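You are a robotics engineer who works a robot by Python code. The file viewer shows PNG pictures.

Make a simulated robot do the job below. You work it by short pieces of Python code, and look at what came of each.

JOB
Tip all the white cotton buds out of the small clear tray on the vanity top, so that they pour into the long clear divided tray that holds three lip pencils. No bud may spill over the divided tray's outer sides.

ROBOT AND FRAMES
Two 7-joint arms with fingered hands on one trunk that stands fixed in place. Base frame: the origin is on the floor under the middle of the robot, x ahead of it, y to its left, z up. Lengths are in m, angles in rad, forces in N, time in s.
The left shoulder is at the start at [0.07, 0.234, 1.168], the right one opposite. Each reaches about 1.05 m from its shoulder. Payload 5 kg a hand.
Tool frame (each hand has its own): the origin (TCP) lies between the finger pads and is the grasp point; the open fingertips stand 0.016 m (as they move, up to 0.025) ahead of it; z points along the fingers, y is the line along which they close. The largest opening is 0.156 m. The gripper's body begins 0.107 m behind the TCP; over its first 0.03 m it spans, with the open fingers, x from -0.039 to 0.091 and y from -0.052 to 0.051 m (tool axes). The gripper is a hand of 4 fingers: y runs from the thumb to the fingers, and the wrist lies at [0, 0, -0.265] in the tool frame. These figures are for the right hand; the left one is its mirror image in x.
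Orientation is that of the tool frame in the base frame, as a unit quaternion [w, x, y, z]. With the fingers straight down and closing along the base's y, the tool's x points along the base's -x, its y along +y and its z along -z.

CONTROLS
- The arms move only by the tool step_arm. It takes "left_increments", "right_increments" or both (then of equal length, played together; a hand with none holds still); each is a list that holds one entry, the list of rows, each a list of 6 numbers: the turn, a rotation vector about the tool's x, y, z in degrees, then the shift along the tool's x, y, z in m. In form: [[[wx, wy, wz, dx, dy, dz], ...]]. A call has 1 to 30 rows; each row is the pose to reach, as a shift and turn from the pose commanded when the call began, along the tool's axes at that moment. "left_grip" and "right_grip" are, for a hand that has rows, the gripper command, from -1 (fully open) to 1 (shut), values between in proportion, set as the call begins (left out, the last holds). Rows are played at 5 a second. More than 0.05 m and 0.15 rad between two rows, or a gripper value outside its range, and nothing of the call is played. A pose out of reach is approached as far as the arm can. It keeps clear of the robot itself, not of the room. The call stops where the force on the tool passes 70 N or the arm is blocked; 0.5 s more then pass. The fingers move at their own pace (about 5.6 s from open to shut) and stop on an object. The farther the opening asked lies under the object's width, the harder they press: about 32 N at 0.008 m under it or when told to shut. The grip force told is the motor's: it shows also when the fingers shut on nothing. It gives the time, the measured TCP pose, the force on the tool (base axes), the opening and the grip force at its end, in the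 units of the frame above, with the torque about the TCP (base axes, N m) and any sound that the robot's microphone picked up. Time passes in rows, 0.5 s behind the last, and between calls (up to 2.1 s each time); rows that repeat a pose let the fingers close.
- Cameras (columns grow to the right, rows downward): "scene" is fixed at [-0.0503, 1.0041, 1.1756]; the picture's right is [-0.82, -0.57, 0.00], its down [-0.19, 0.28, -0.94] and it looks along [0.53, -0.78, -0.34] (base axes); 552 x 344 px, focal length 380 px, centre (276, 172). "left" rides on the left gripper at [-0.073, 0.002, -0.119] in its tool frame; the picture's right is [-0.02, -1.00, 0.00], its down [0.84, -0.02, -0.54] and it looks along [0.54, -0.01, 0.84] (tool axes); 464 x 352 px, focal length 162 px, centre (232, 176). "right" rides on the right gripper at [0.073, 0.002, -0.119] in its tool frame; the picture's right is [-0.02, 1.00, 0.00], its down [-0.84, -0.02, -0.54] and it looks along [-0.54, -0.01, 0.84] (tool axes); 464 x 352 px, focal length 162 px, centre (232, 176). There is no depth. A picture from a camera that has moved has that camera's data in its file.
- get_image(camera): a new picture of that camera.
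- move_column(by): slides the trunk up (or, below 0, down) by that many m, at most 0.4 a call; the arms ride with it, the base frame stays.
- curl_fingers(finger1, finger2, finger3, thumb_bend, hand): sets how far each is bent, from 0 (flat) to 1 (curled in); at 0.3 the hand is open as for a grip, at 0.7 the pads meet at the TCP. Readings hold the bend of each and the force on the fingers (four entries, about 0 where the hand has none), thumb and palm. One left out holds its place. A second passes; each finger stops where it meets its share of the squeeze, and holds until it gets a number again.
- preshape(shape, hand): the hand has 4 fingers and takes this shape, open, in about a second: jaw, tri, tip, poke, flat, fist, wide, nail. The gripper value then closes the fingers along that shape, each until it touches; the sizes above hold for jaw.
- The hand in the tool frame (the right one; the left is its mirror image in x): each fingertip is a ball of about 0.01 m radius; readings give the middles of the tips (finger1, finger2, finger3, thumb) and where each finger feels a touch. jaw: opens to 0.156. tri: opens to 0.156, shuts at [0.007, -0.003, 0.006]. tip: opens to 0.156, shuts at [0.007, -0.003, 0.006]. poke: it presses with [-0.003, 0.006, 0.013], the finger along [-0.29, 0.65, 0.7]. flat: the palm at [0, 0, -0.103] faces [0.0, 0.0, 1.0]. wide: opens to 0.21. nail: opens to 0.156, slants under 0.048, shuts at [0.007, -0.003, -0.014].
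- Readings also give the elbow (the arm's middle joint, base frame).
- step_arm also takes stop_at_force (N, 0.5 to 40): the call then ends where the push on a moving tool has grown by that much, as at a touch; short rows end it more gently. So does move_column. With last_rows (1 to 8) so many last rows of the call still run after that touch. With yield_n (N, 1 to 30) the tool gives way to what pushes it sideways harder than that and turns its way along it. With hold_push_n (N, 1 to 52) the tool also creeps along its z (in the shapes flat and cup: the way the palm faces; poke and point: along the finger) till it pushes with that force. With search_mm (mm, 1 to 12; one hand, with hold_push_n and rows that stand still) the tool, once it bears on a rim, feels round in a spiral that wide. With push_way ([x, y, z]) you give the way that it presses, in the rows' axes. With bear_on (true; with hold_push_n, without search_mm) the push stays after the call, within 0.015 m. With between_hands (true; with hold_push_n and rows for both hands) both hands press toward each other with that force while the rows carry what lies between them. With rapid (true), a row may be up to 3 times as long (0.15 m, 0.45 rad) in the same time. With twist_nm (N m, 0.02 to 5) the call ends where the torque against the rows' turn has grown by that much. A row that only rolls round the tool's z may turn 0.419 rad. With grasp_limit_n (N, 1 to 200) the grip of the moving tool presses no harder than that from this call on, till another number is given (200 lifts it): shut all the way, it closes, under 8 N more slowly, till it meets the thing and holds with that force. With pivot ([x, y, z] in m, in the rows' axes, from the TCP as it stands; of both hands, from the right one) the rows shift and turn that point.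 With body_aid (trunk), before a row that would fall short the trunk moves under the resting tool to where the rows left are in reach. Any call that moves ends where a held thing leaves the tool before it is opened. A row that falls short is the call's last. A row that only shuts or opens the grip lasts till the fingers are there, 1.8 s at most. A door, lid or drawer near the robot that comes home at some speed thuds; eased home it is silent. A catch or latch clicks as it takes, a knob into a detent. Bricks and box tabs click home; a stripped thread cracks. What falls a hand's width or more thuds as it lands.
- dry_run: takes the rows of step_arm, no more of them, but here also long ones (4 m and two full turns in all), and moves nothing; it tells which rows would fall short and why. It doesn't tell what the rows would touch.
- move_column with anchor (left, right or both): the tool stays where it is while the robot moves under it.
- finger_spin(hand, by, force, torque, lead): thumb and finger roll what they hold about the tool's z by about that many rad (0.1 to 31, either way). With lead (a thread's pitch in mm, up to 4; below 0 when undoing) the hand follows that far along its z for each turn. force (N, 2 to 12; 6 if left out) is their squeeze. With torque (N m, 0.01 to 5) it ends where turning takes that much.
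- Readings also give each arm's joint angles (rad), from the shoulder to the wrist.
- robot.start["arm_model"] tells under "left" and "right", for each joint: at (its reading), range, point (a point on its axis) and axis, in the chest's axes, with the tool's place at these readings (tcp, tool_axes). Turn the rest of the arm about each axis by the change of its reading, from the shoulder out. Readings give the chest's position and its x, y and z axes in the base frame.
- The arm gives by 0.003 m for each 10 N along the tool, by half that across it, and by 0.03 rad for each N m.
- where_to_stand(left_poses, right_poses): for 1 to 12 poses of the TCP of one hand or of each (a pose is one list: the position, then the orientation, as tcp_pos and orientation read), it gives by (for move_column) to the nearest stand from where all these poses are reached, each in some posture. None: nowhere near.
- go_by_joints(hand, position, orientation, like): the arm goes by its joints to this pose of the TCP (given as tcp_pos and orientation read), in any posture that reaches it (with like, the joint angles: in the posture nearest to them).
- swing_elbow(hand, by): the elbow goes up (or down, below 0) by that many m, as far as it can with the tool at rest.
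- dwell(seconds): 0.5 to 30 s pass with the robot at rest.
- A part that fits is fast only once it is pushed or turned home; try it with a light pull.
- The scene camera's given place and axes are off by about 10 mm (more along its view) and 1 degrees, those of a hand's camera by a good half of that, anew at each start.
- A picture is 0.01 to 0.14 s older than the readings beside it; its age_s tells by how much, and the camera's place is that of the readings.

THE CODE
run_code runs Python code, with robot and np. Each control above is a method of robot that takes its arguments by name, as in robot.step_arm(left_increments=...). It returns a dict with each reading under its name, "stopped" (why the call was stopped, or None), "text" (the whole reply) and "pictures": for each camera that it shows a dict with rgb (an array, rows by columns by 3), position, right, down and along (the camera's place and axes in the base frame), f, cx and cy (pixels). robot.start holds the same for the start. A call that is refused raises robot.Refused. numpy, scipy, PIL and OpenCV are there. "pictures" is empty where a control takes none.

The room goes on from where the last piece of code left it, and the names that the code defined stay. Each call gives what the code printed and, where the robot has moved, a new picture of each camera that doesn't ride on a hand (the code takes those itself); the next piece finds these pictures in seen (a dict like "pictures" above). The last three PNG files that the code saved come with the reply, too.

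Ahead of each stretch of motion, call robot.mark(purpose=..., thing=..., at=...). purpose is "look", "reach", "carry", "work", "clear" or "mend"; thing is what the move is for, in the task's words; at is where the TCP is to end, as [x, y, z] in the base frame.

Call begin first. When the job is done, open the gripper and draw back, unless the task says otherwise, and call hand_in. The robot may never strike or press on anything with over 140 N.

Request:
begin()

```text
The code runs in /workdir/runs/start0.
time: 0.0
left_tcp_pos: [0.4779, 0.5664, 1.1583]
left_orientation: [0.0, 0.0, 1.0, 0.0]
left_force: [0.9, 0.6, 0.2]
left_wrist_torque: [-0.01, 0.01, -0.04]
left_finger_gap: 0.1558
left_gripper_force: 0.0
left_shape: jaw
left_bend: [0.3, 0.3, 0.3, 0.3]
left_finger forces: [0.0, 0.1, 0.0, 0.0, 0.0, 0.0]
left_fingertips: [[-0.0221, 0.088, 0.0061], [0.0226, 0.0881, 0.0062], [0.0228, -0.0889, 0.0059], [-0.022, -0.0874, 0.0066]]
left_joint angles: [0.239, 1.92, 0.016, 1.468, -1.248, 1.857, -1.667]
left_elbow: [0.0727, 0.565, 1.2928]
right_tcp_pos: [0.5273, 0.0898, 1.1289]
right_orientation: [0.001, 0.0, 1.0, 0.0]
right_force: [-0.4, 0.3, -0.2]
right_wrist_torque: [0.0, 0.02, -0.01]
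right_finger_gap: 0.1555
right_gripper_force: 0.1
right_shape: jaw
right_bend: [0.3, 0.3, 0.3, 0.3]
right_finger forces: [0.0, 0.0, 0.1, 0.0, 0.0, 0.0]
right_fingertips: [[0.0218, 0.0871, 0.0059], [-0.0219, 0.0872, 0.0064], [-0.0222, -0.087, 0.006], [0.0224, -0.0872, 0.006]]
right_joint angles: [1.649, 0.241, -1.129, 1.731, 1.731, -2.011, -0.028]
right_elbow: [0.4166, -0.2839, 1.2113]
trunk travel left (down, up): [-0.554, 0.386]
chest position: [0.0003, -0.0002, 1.1681]
chest axes: [[1.0, 0.0004, -0.0001], [-0.0004, 1.0, -0.0002], [0.0001, 0.0002, 1.0]]
at 0 s; pictures: scene
```

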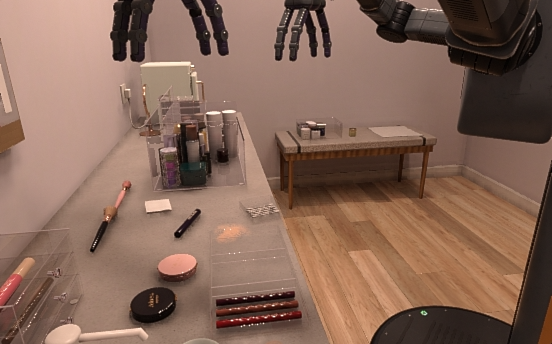

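```python
from PIL import Image
import cv2
print(robot.start.keys())
def save(p,name,s=2,crop=None):
    im=Image.fromarray(p['rgb'])
    if crop: im=im.crop(crop)
    im=im.resize((int(im.width*s),int(im.height*s)),Image.BICUBIC); im.save(name)
P={}
for c in ['scene','left','right']:
    r=robot.get_image(camera=c); P[c]=r['pictures'][c]
    print(c,{k:v for k,v in P[c].items() if k!='rgb'})
    save(P[c],c+'.png',2.5)
print(robot.start['arm_model'])
```

```text
dict_keys(['stopped', 'text', 'time', 'left_tcp_pos', 'left_orientation', 'left_force', 'left_wrist_torque', 'left_finger_gap', 'left_gripper_force', 'left_shape', 'left_bend', 'left_finger forces', 'left_fingertips', 'left_joint angles', 'left_elbow', 'right_tcp_pos', 'right_orientation', 'right_force', 'right_wrist_torque', 'right_finger_gap', 'right_gripper_force', 'right_shape', 'right_bend', 'right_finger forces', 'right_fingertips', 'right_joint angles', 'right_elbow', 'trunk travel left (down, up)', 'chest position', 'chest axes', 'pictures', 'arm_model'])
scene {'position': array([-0.0503,  1.0041,  1.1756]), 'right': array([-0.8234, -0.5675,  0.    ]), 'down': array([-0.1911,  0.2773, -0.9416]), 'along': array([ 0.5343, -0.7753, -0.3368]), 'f': 380.2, 'cx': 276.0, 'cy': 172.0, 'age_s': 0.091}
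left {'position': array([0.5494, 0.5682, 1.2769]), 'right': array([ 0.0261, -0.9997,  0.0021]), 'down': array([-0.8377, -0.0207,  0.5457]), 'along': array([-0.5456, -0.0159, -0.8379]), 'f': 161.9, 'cx': 232.0, 'cy': 176.0, 'age_s': 0.051}
right {'position': array([0.4543, 0.0916, 1.2486]), 'right': array([2.350e-02, 9.997e-01, 1.000e-04]), 'down': array([ 0.8382, -0.0198,  0.5451]), 'along': array([ 0.545 , -0.0127, -0.8384]), 'f': 161.9, 'cx': 232.0, 'cy': 176.0, 'age_s': 0.042}
{'left': {'at': [0.23841, 1.91969, 0.01501, 1.46765, -1.24756, 1.85738, -1.66592], 'range': [[-1.15192, 2.96706], [-0.40143, 2.56563], [-2.56563, 2.56563], [0.03491, 2.51327], [-2.86234, 2.86234], [-2.00713, 2.00713], [-3.00197, 3.00197]], 'point': [[0.0698, 0.1567, 0.0001], [0.0698, 0.2333, 0.0001], [0.0613, 0.3324, 0.0352], [0.0732, 0.5633, 0.1252], [0.1965, 0.6064, 0.1734], [0.4773, 0.5652, 0.2547], [0.4773, 0.5652, 0.1997]], 'axis': [[0.0, -1.0, -0.0002], [0.9717, -0.0001, 0.2362], [0.0808, -0.9396, -0.3325], [0.2366, 0.3421, -0.9094], [-0.9548, -0.0915, -0.2828], [-0.0955, 0.9954, 0.0003], [-0.0001, -0.0003, 1.0]], 'slides': [False, False, False, False, False, False, False], 'tcp': [0.4773, 0.5652, -0.0099], 'tool_axes': [[-1.0, -0.0004, -0.0001], [-0.0004, 1.0, 0.0003], [0.0001, 0.0003, -1.0]]}, 'right': {'at': [1.64916, 0.24051, -1.1287, 1.73067, 1.73067, -2.0101, -0.0274], 'range': [[-1.15192, 2.96706], [-0.40143, 2.56563], [-2.56563, 2.56563], [0.03491, 2.51327], [-2.86234, 2.86234], [-2.00713, 2.00713], [-3.00197, 3.00197]], 'point': [[0.0698, -0.1573, 0.0001], [0.0698, -0.2339, 0.0], [0.1719, -0.259, 0.0081], [0.416, -0.2888, 0.0414], [0.4517, -0.1696, 0.1037], [0.5266, 0.0884, 0.2262], [0.5267, 0.0885, 0.1712]], 'axis': [[0.0, -1.0, -0.0002], [0.0785, 0.0002, -0.9969], [0.9682, -0.2382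, 0.0762], [-0.1725, -0.4157, 0.893], [0.0246, 0.9045, 0.4258], [0.9996, -0.0281, 0.0018], [0.0018, 0.0006, -1.0]], 'slides': [False, False, False, False, False, False, False], 'tcp': [0.5271, 0.0886, -0.0384], 'tool_axes': [[-1.0, 0.0006, -0.0018], [0.0006, 1.0, 0.0006], [0.0018, 0.0006, -1.0]]}}
at 0 s; pictures: scene.png, left.png, right.png
```

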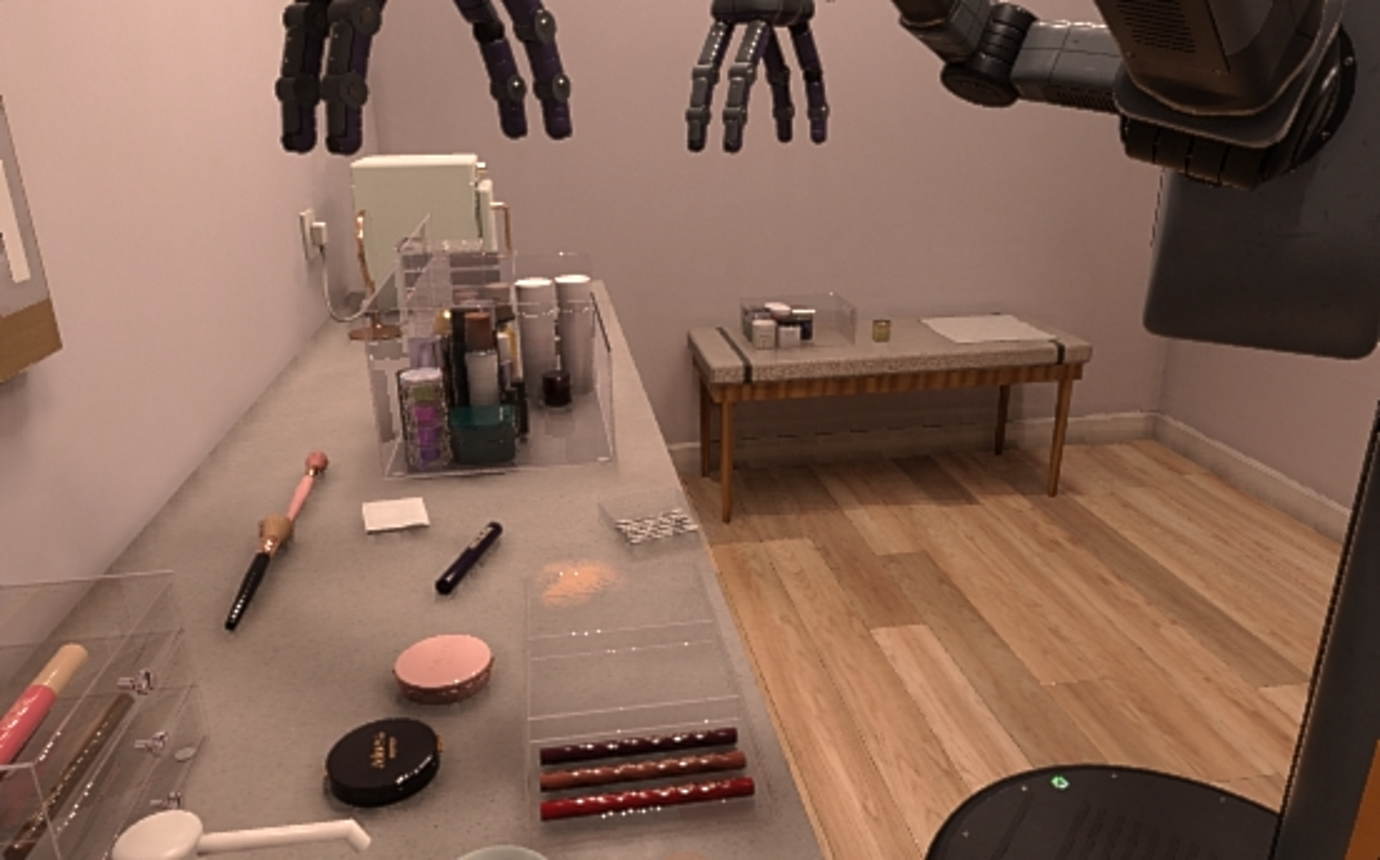

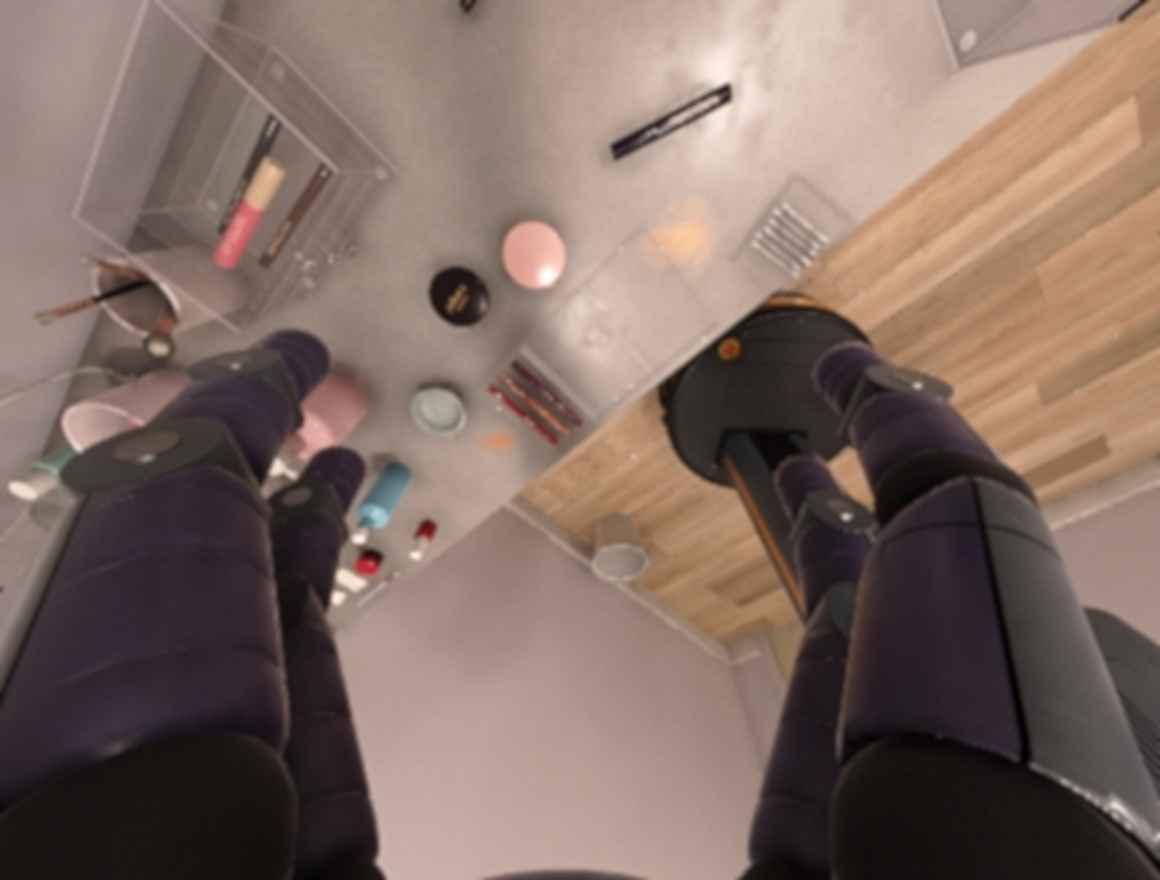

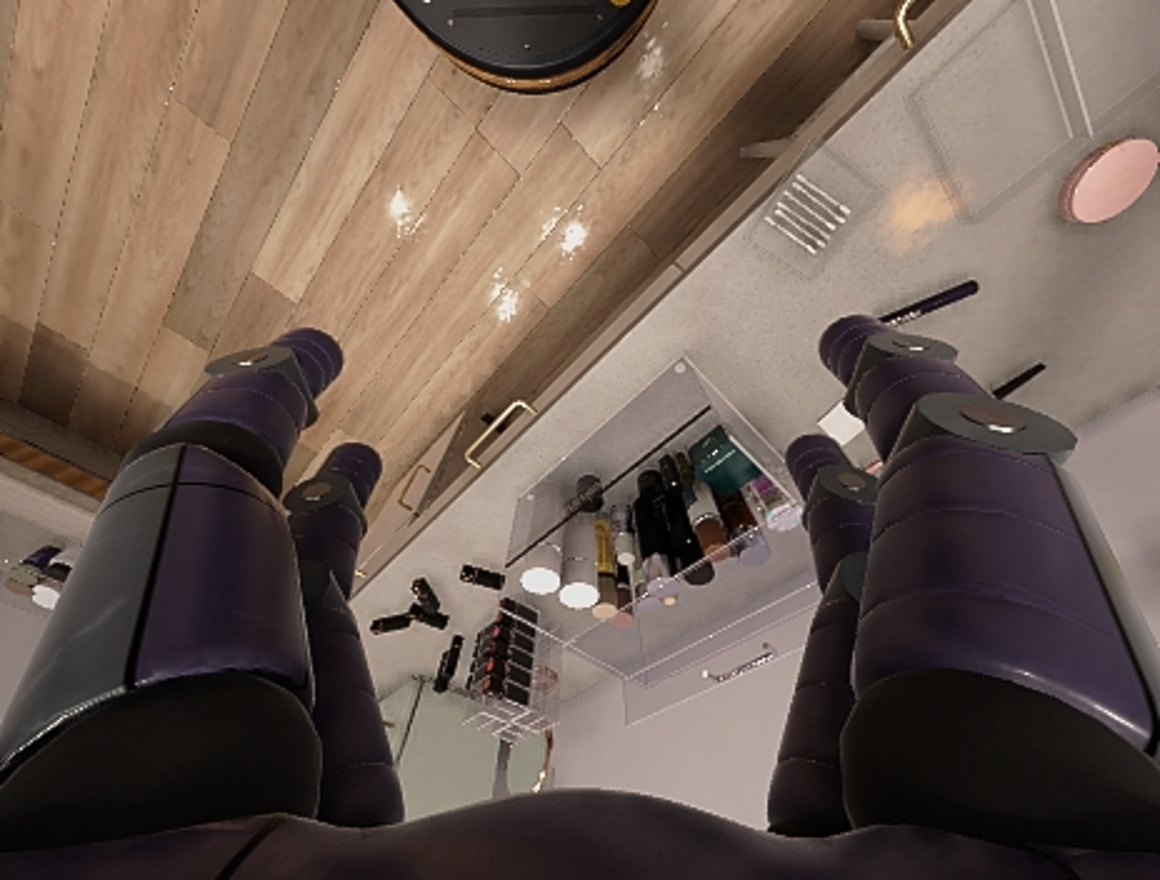

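```python
def avg(c,n=8):
    ims=[]
    for i in range(n):
        p=robot.get_image(camera=c)['pictures'][c]; ims.append(p['rgb'].astype(float))
    p=dict(p); p['rgb']=np.clip(np.mean(ims,0),0,255).astype(np.uint8); return p
for c in P: P[c]=avg(c)
def zoom(p,name,crop,s,enh=False,pts=None,lines=None):
    x0,y0,x1,y1=crop
    a=p['rgb'][y0:y1,x0:x1].astype(np.float32)
    if enh:
        lo,hi=np.percentile(a,enh if not isinstance(enh,bool) else 3),np.percentile(a,99.7); a=np.clip((a-lo)/(hi-lo)*255,0,255)
    a=cv2.resize(a,None,fx=s,fy=s,interpolation=cv2.INTER_CUBIC); a=np.ascontiguousarray(np.clip(a,0,255).astype(np.uint8))
    st=10 if s>=5 else 20
    for u in range((x0//st+1)*st,x1,st):
        X=int((u-x0+.5)*s); cv2.line(a,(X,0),(X,8),(255,255,0),1); cv2.putText(a,str(u),(X-12,20),0,0.4,(255,255,0),1)
    for v in range((y0//st+1)*st,y1,st):
        Y=int((v-y0+.5)*s); cv2.line(a,(0,Y),(8,Y),(255,255,0),1); cv2.putText(a,str(v),(10,Y+4),0,0.4,(255,255,0),1)
    def T(X):
        u,v=proj(p,X); return (int(round((u-x0+.5)*s)),int(round((v-y0+.5)*s)))
    if pts is not None:
        for X in pts: cv2.circle(a,T(X),3,(0,255,0),1)
    if lines is not None:
        for A,B in lines: cv2.line(a,T(A),T(B),(0,255,0),1)
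    Image.fromarray(a).save(name)
def proj(p,X):
    d=np.array(X)-p['position']; z=d@p['along']
    return np.array([p['cx']+p['f']*(d@p['right'])/z-.5,p['cy']+p['f']*(d@p['down'])/z-.5])
def ray(p,u,v):
    d=p['along']+p['right']*(u+.5-p['cx'])/p['f']+p['down']*(v+.5-p['cy'])/p['f']; return d/np.linalg.norm(d)
def onz(p,u,v,z):
    d=ray(p,u,v); return p['position']+d*(z-p['position'][2])/d[2]
def tri(obs):
    A=np.zeros((3,3));b=np.zeros(3)
    for p,u,v in obs:
        d=ray(p,u,v);M=np.eye(3)-np.outer(d,d);A+=M;b+=M@p['position']
    X=np.linalg.solve(A,b); return X,[np.round(proj(p,X)-[u,v],1) for p,u,v in obs]
zoom(P['scene'],'a.png',(190,180,330,344),7,True)
zoom(P['left'],'b.png',(180,55,360,200),7,True)
zoom(P['right'],'c.png',(280,0,464,130),7,True)
```

```text
at 0 s; pictures: a.png, b.png, c.png
```

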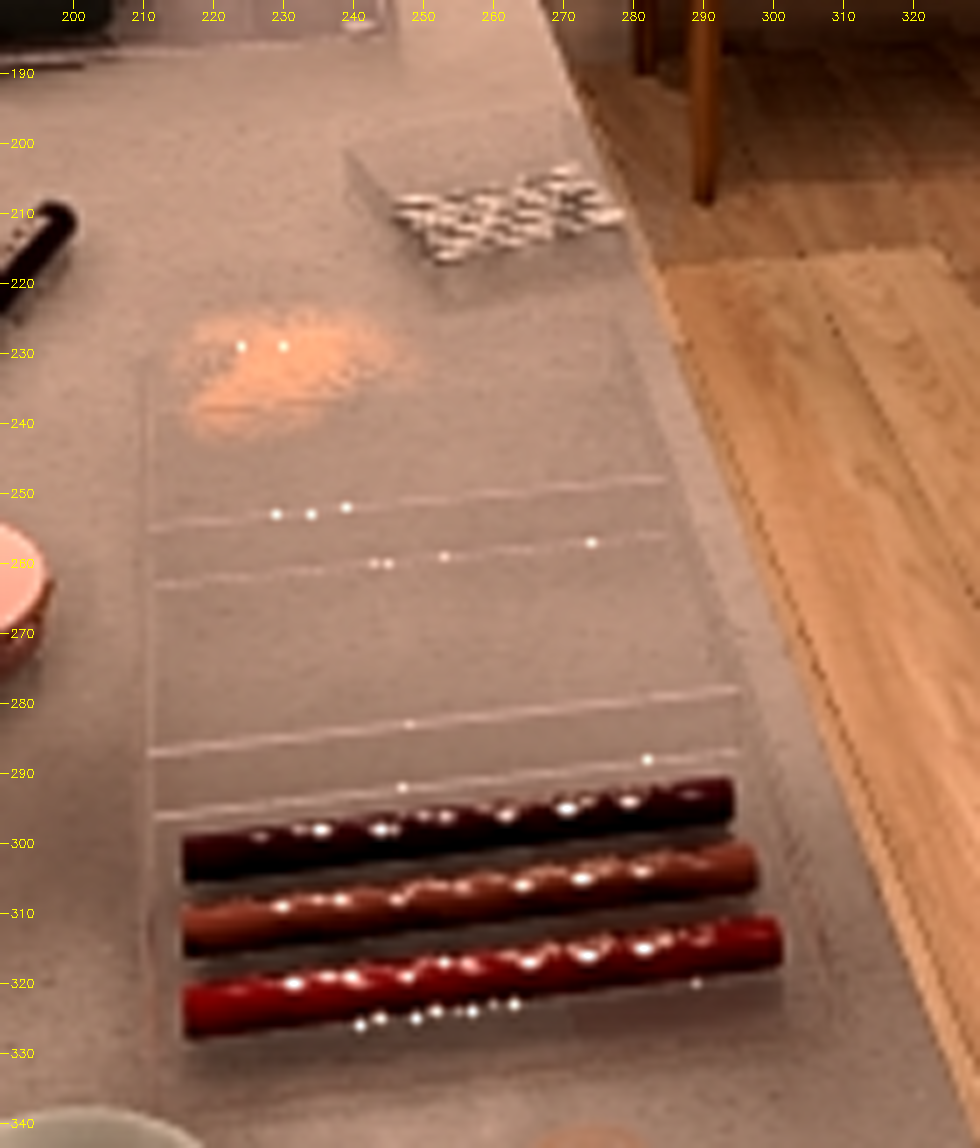

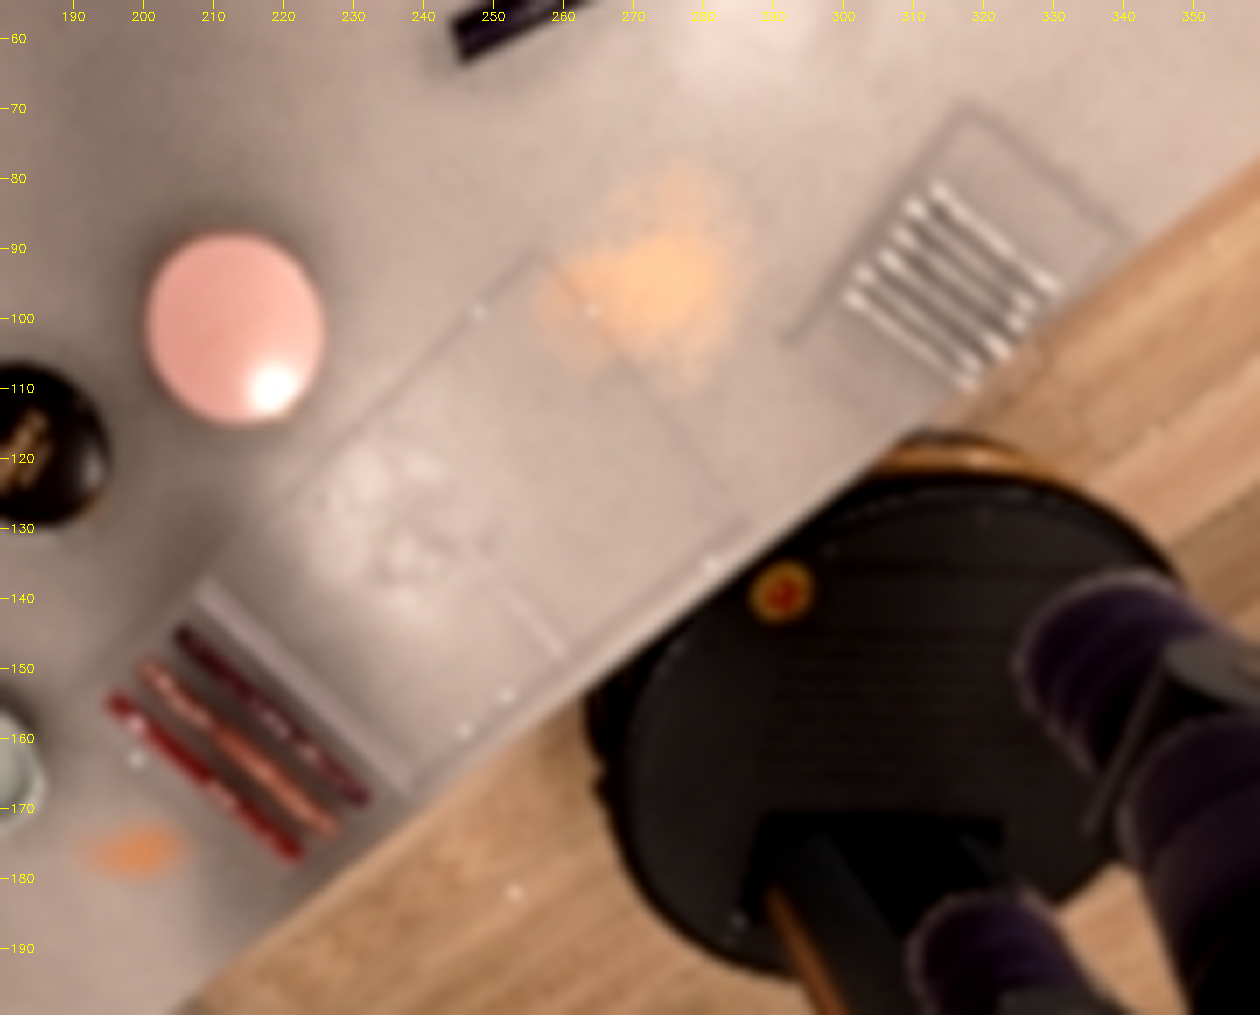

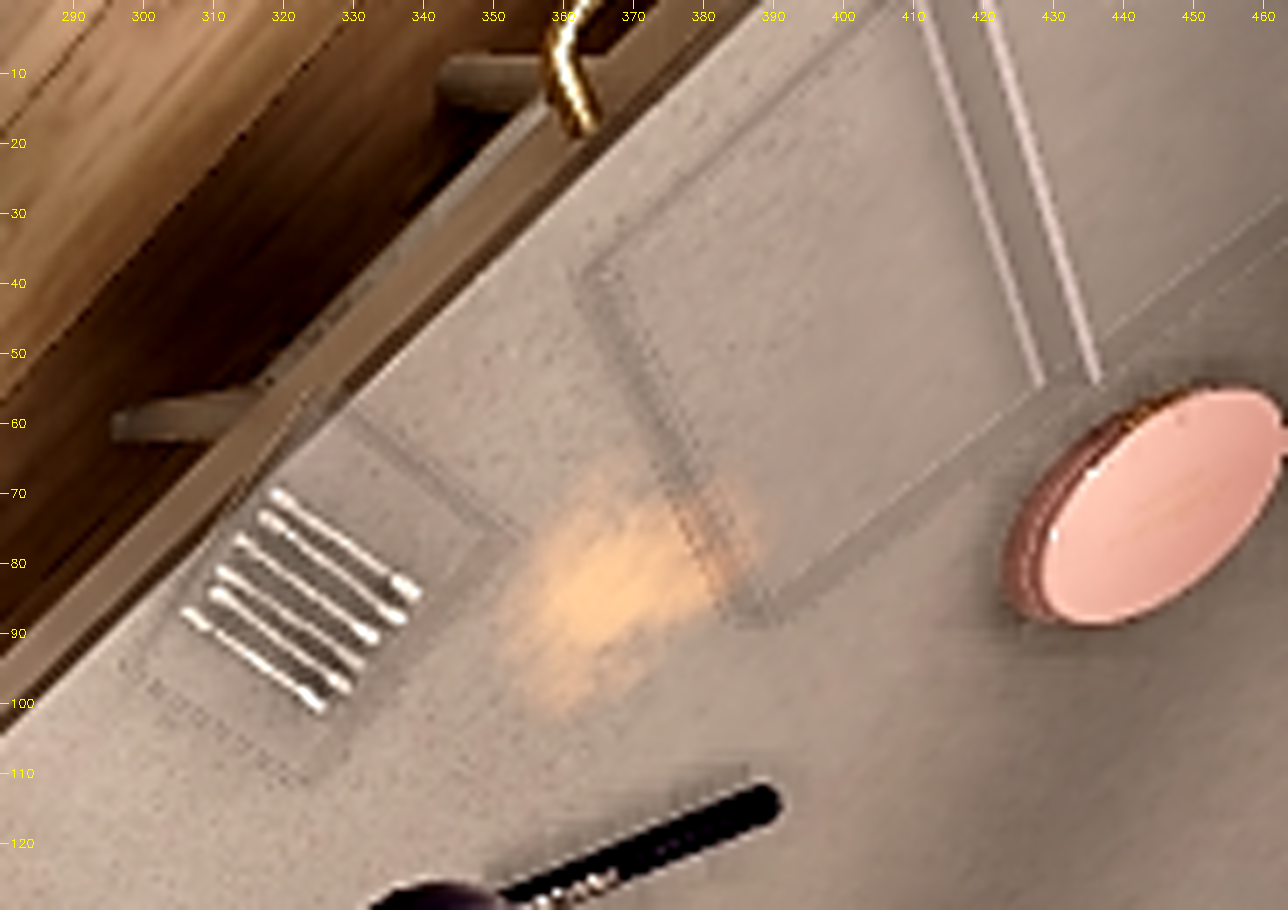

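```python
S,L,R=P['scene'],P['left'],P['right']
def zoom2(p,name,crop,s,lo,hi,**k):
    q=dict(p); a=p['rgb'].astype(float).mean(2); a=np.clip((a-lo)/(hi-lo)*255,0,255).astype(np.uint8); q['rgb']=np.dstack([a]*3); zoom(q,name,crop,s,**k)
print(S['rgb'][195,255],L['rgb'][80,320],R['rgb'][70,330])
zoom2(S,'a.png',(228,185,298,235),16,105,175)
zoom2(L,'b.png',(280,60,355,130),14,135,205)
zoom2(R,'c.png',(288,48,365,120),14,115,185)
# bud ends
print(tri([(L,301.3,97),(R,339,84.5),(S,251.5,216.5)]))
print(tri([(L,318,109),(R,318.5,70),(S,278,210.5)]))
print(tri([(L,313,81.5),(R,325.5,100.5),(S,246,209)]))
print(tri([(L,330.5,96),(R,306,87),(S,272,204)]))
print('pen',tri([(L,245,60.5),(R,390,114),(S,177,236)]))
print('pink',tri([(L,213,101),(R,444.5,72),(S,177.5,263)]))
print('pencils',tri([(L,195.5,154.5),(S,216,324)]),tri([(L,222,177),(S,301,314)]))
```

```text
[183 148 128] [176 155 143] [157 142 131]
(array([0.48363174, 0.36187047, 0.76504605]), [array([0.6, 2.4]), array([-2.6, -3.6]), array([-7. , -1.1])])
(array([0.45037064, 0.3010675 , 0.76361506]), [array([0.8, 3. ]), array([-2.7, -4. ]), array([-7.8, -0.1])])
(array([0.52150404, 0.33820151, 0.7651541 ]), [array([1. , 3.2]), array([-2.5, -3.2]), array([-7.3, -0.8])])
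(array([0.4863947 , 0.27722357, 0.76434656]), [array([0.6, 3.2]), array([-2.9, -4.1]), array([-7.8, -0.5])])
pen (array([0.56250018, 0.52810226, 0.76652939]), [array([1.6, 4. ]), array([-3.2, -2.4]), array([-8.4, -2.5])])
pink (array([0.46613542, 0.61034788, 0.77340161]), [array([2.8, 3.1]), array([-2.1, -1.9]), array([-9. , -0.9])])
pencils (array([0.29306957, 0.67968204, 0.76294012]), [array([2.1, 1.6]), array([-5.8,  1.8])]) (array([0.19803422, 0.58813968, 0.76137049]), [array([1.7, 1.8]), array([-5.3,  2.8])])
at 0 s; pictures: a.png, b.png, c.png
```

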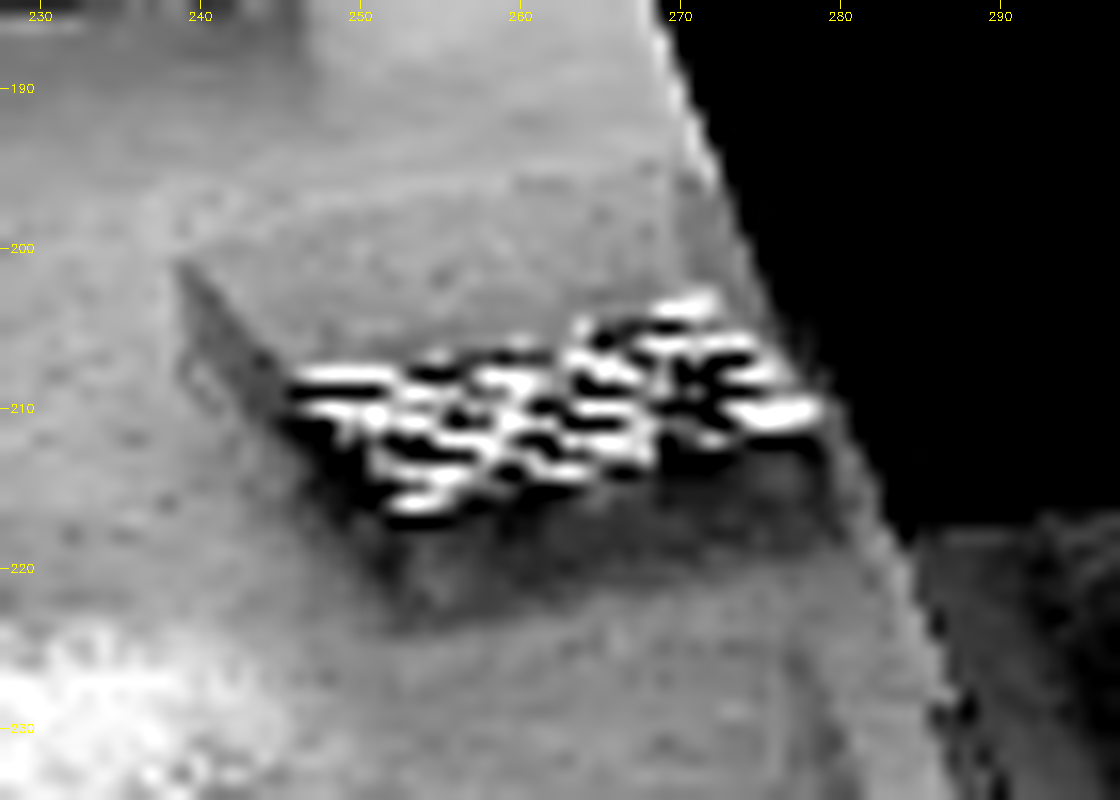

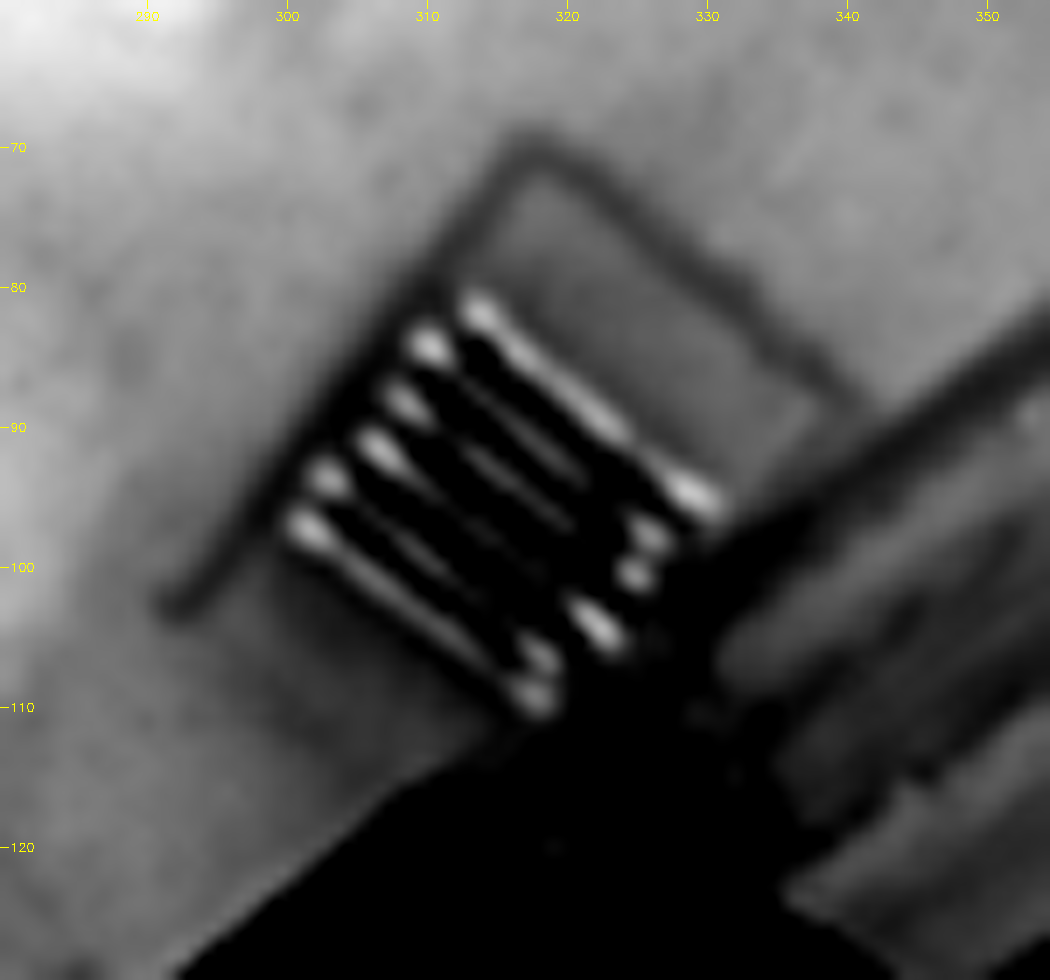

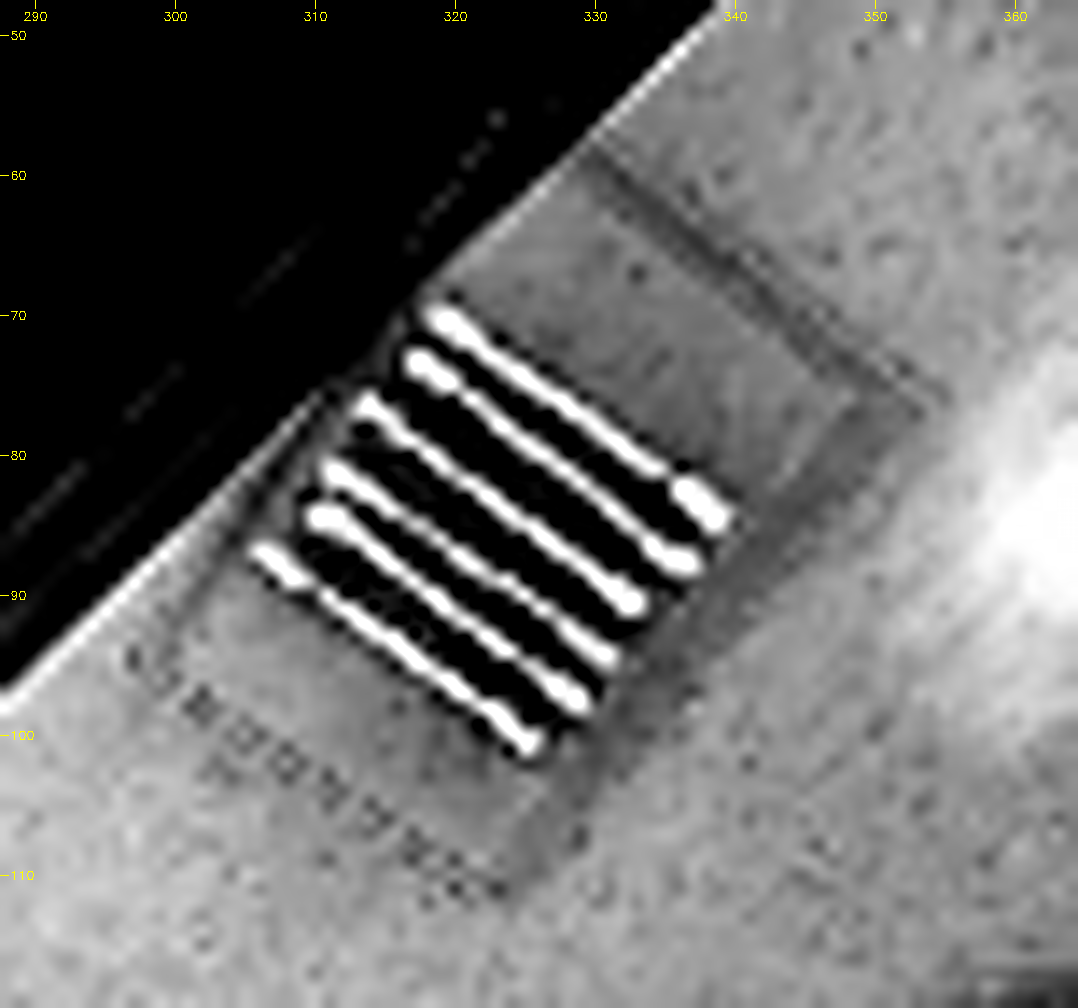

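```python
from scipy.spatial.transform import Rotation as Ro, Slerp
def Rq(q): return Ro.from_quat([q[1],q[2],q[3],q[0]]).as_matrix()
def qR(M): q=Ro.from_matrix(M).as_quat(); return [q[3],q[0],q[1],q[2]]
st=robot.start
def tips(r,h): return np.array(r[h+'_tcp_pos'])+np.array(r[h+'_fingertips'])@Rq(r[h+'_orientation']).T
TL,TR=tips(st,'left'),tips(st,'right')
zoom(S,'a.png',(100,0,345,80),6,True,pts=list(TL)+list(TR))
zoom(L,'b.png',(90,115,380,225),5,True,pts=list(TL))
zoom(R,'c.png',(90,115,380,225),5,True,pts=list(TR))
print(TL,TR,[proj(S,X) for X in list(TL)+list(TR)],[proj(L,X) for X in TL],[proj(R,X) for X in TR])
```

```text
[[0.5    0.6544 1.1522]
 [0.4553 0.6545 1.1521]
 [0.4551 0.4775 1.1524]
 [0.4999 0.479  1.1517]] [[0.50551184 0.1769     1.12295641]
 [0.54921276 0.177      1.12254381]
 [0.54951196 0.0028     1.12294441]
 [0.50491204 0.0026     1.12285521]] [array([106.53363797,  52.00463825]), array([124.61624066,  52.79666434]), array([210.50020467,  49.16884389]), array([192.37524956,  49.12444532]), array([280.18496011,  57.75005086]), array([266.08289859,  57.3887112 ]), array([300.86410917,  54.59239117]), array([314.25258021,  55.03888611])] [array([122.30547546, 140.08644942]), array([138.26874953, 184.86354277]), array([322.07346208, 188.81871053]), array([337.89281874, 145.13212939])] [array([337.41724596, 142.11779644]), array([322.21405419, 184.97789654]), array([143.02126574, 188.86154119]), array([125.53285616, 146.10046428])]
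at 0 s; pictures: a.png, b.png, c.png
```

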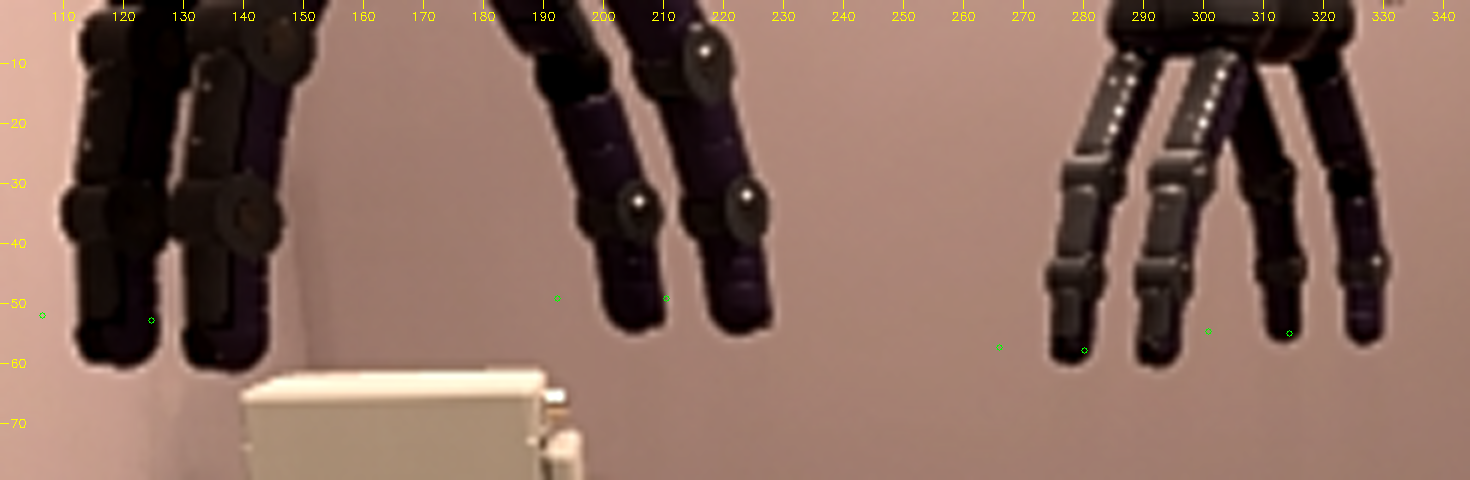

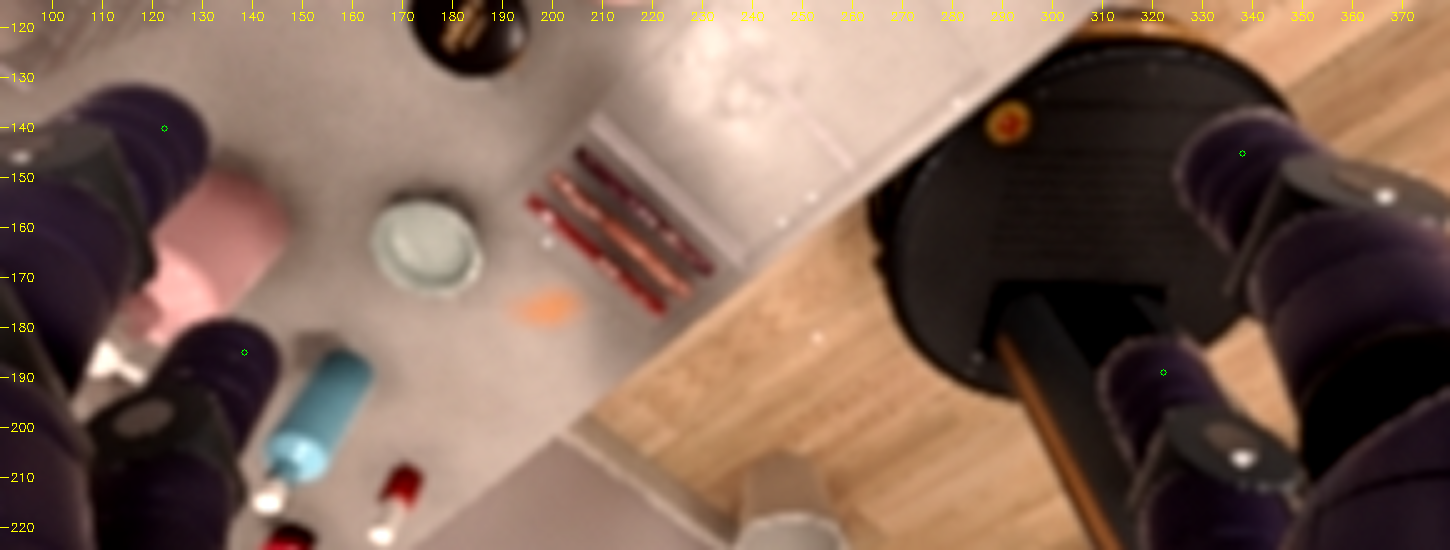

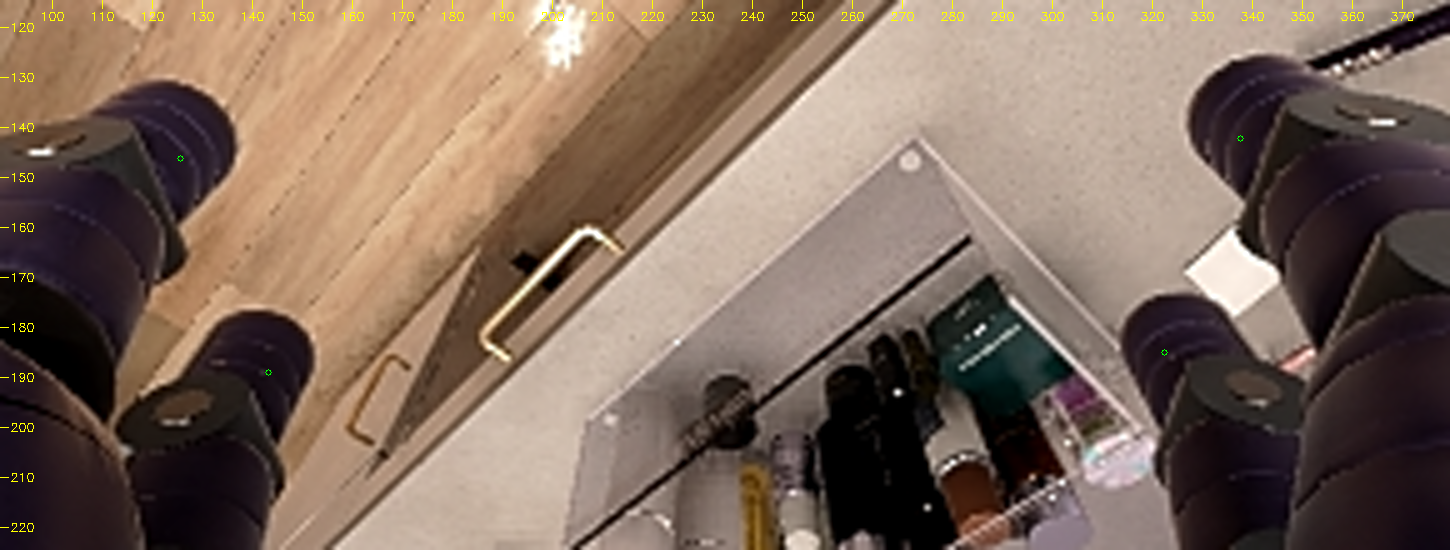

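```python
from scipy.optimize import least_squares
def corr(p,x):
    M=np.array([p['right'],p['down'],p['along']]).T
    U,_,Vt=np.linalg.svd(M); M=U@Vt
    M2=M@Ro.from_rotvec(x[:3]).as_matrix(); q=dict(p)
    q['position']=p['position']+M@x[3:6]; q['right'],q['down'],q['along']=M2.T; return q
known=[('scene',S,X,uv,0.7) for X,uv in zip(list(TL)+list(TR),[(120,54),(138,54.7),(222.7,49.6),(205,49.4),(292.8,56.6),(278.5,56.3),(313.2,53.8),(326.8,54)])]
known+=[('left',L,X,uv,1.5) for X,uv in zip(TL,[(117,144.5),(133.8,188.7),(321,192.2),(339,149.5)])]
known+=[('right',R,X,uv,1.5) for X,uv in zip(TR,[(341.5,138.5),(325.4,183.8),(140.6,187),(122.2,143.3)])]
def o(l=None,r=None,s=None):
    return [(n,p,uv) for n,p,uv in [('left',L,l),('right',R,r),('scene',S,s)] if uv is not None]
tracks=dict(b1=o((301.5,97.3),(337.5,83.5),(254,215.8)),b2=o((317.6,109.2),(319.3,70.5),(276,210.3)),
 b3=o((313.8,82),(324.5,99.8),(248.5,207.8)),b4=o((329,94.8),(307,87.6),(270.3,203.6)),
 pen=o((245,60.5),(390,114),(177,236)),pink=o((213,101.3),(445,72),(177.5,263)),
 p1=o((195.5,154.5),None,(216,324)),p2=o((222,177),None,(301,314)),p3=o((205,144.5),None,(216,302)),p4=o((232,169),None,(294,294)),
 foot=o((387,16),(271.5,146.6),(241,183)), blk=o((183,118.5),None,(152.5,300)))
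def BA(known,tracks):
    names=list(tracks); X0=[tri([(p,*uv) for n,p,uv in tracks[k]])[0] for k in names]
    ci={'scene':0,'left':1,'right':2}
    def f(x):
        r=[]; C=x[:18].reshape(3,6); X=x[18:].reshape(-1,3)
        r+=list(C[0]/np.array([.017]*3+[.01,.01,.02]))+list(C[1]/np.array([.01]*3+[.005]*3))+list(C[2]/np.array([.01]*3+[.005]*3))
        for n,p,Y,uv,s in known: r+=list((proj(corr(p,C[ci[n]]),Y)-uv)/s)
        for k,Y in zip(names,X):
            for n,p,uv in tracks[k]: r+=list((proj(corr(p,C[ci[n]]),Y)-uv)/0.7)
        return np.array(r)
    s=least_squares(f,np.r_[np.zeros(18),np.ravel(X0)],loss='soft_l1')
    print(np.round(s.fun,1)); C=s.x[:18].reshape(3,6); print(np.round(C,4))
    Xs=dict(zip(names,s.x[18:].reshape(-1,3)))
    for k in Xs: print(k,np.round(Xs[k],4))
    return {n:C[i] for n,i in ci.items()},Xs
CC,Xs=BA(known,tracks)
Sc,Lc,Rc=corr(S,CC['scene']),corr(L,CC['left']),corr(R,CC['right'])
```

```text
[-0.2 -1.8  0.2 -0.3 -0.3  0.2  0.1  0.2 -0.4  0.3 -0.7  0.6  0.2 -0.6
 -0.   0.2  0.4  0.9  0.1 -0.1 -0.1 -0.3  0.4 -0.1 -0.2  0.4 -0.3  0.5
 -0.2  0.7  0.1 -0.5  0.  -0.4  0.1 -0.6  0.2  0.1  0.5  0.8 -0.6 -0.
 -0.1  0.2 -0.1 -0.1  0.1  0.3  0.  -0.1  0.2 -0.3  0.1 -0.3 -0.1  0.1
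 -0.2 -0.9  0.3  0.1  1.2 -0.   0.5  0.1  0.1 -0.2 -0.5  0.2  0.4  0.2
  0.2  0.1 -0.1  0.3 -1.6  0.3 -1.1 -0.4 -0.2 -0.9  0.8  0.2  0.2  0.2
 -0.2  0.2 -0.6 -0.4  0.3 -0.1  0.3  0.3 -0.1  0.1  0.1  0.1 -0.1  0.
 -0.1 -0.1  0.  -0.  -0.3  0.1 -0.2  0.5  0.2 -0.2 -0.2 -0.1  0.1 -0. ]
[[-0.0031 -0.0308  0.0037 -0.0026 -0.0031  0.0049]
 [ 0.0014  0.0019 -0.0035  0.0016 -0.0036  0.0032]
 [ 0.0021 -0.0061 -0.0005  0.0009  0.002   0.0045]]
b1 [0.4928 0.3636 0.7629]
b2 [0.4638 0.3091 0.7642]
b3 [0.5307 0.3401 0.7647]
b4 [0.5008 0.287  0.7637]
pen [0.5726 0.5345 0.7627]
pink [0.4751 0.6144 0.7714]
p1 [0.3054 0.6834 0.7656]
p2 [0.2129 0.5906 0.765 ]
p3 [0.3416 0.6472 0.7654]
p4 [0.2493 0.555  0.764 ]
foot [0.6662 0.2119 0.7609]
blk [0.4253 0.7081 0.7707]
at 0 s; pictures: none, as the robot has not moved
```

```python
def ortho(p,z,c,ang,ext,res,lohi=None):
    # image right = e1 (angle ang), image up = e2
    e1=np.array([np.cos(ang),np.sin(ang),0]);e2=np.array([-np.sin(ang),np.cos(ang),0])
    a=np.arange(ext[0],ext[1],res); b=np.arange(ext[3],ext[2],-res)
    X=np.array([c[0],c[1],z])+a[None,:,None]*e1+b[:,None,None]*e2
    d=X-p['position']; zz=d@p['along']
    u=p['cx']+p['f']*(d@p['right'])/zz-.5; v=p['cy']+p['f']*(d@p['down'])/zz-.5
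    im=cv2.remap(p['rgb'].astype(np.float32),u.astype(np.float32),v.astype(np.float32),cv2.INTER_CUBIC)
    if lohi: im=np.dstack([(im.mean(2)-lohi[0])/(lohi[1]-lohi[0])*255]*3)
    im=np.ascontiguousarray(np.clip(im,0,255).astype(np.uint8))
    for t in np.arange(np.ceil(ext[0]/.02)*.02,ext[1],.02):
        x=int(round((t-ext[0])/res)); cv2.line(im,(x,0),(x,8),(255,255,0)); cv2.putText(im,str(int(round(t*1000))),(x-12,20),0,.35,(255,255,0))
        for s in np.arange(np.ceil(ext[2]/.02)*.02,ext[3],.02): cv2.circle(im,(x,int(round((ext[3]-s)/res))),1,(0,255,0),-1)
    for t in np.arange(np.ceil(ext[2]/.02)*.02,ext[3],.02):
        y=int(round((ext[3]-t)/res)); cv2.line(im,(0,y),(8,y),(255,255,0)); cv2.putText(im,str(int(round(t*1000))),(10,y+4),0,.35,(255,255,0))
    return im
cs=np.array([0.497,0.325]); angs=np.radians(-30)
Image.fromarray(np.hstack([ortho(p,0.76,cs,angs,(-.1,.1,-.09,.09),.0004,lh) for p,lh in [(Sc,(105,175)),(Lc,(125,205)),(Rc,(110,185))]])).save('a.png')
cd=np.array([0.36,0.54]); angd=np.radians(-45)
Image.fromarray(np.vstack([ortho(p,0.76,cd,angd,(-.2,.35,-.11,.11),.0005,lh) for p,lh in [(Sc,(85,175)),(Lc,(115,205)),(Rc,(110,185))]])).save('b.png')
Image.fromarray(np.vstack([ortho(p,0.76,cd,angd,(-.5,.7,-.2,.4),.001) for p in [Lc,Rc]])).save('c.png')
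```

```text
at 0 s; pictures: a.png, b.png, c.png
```

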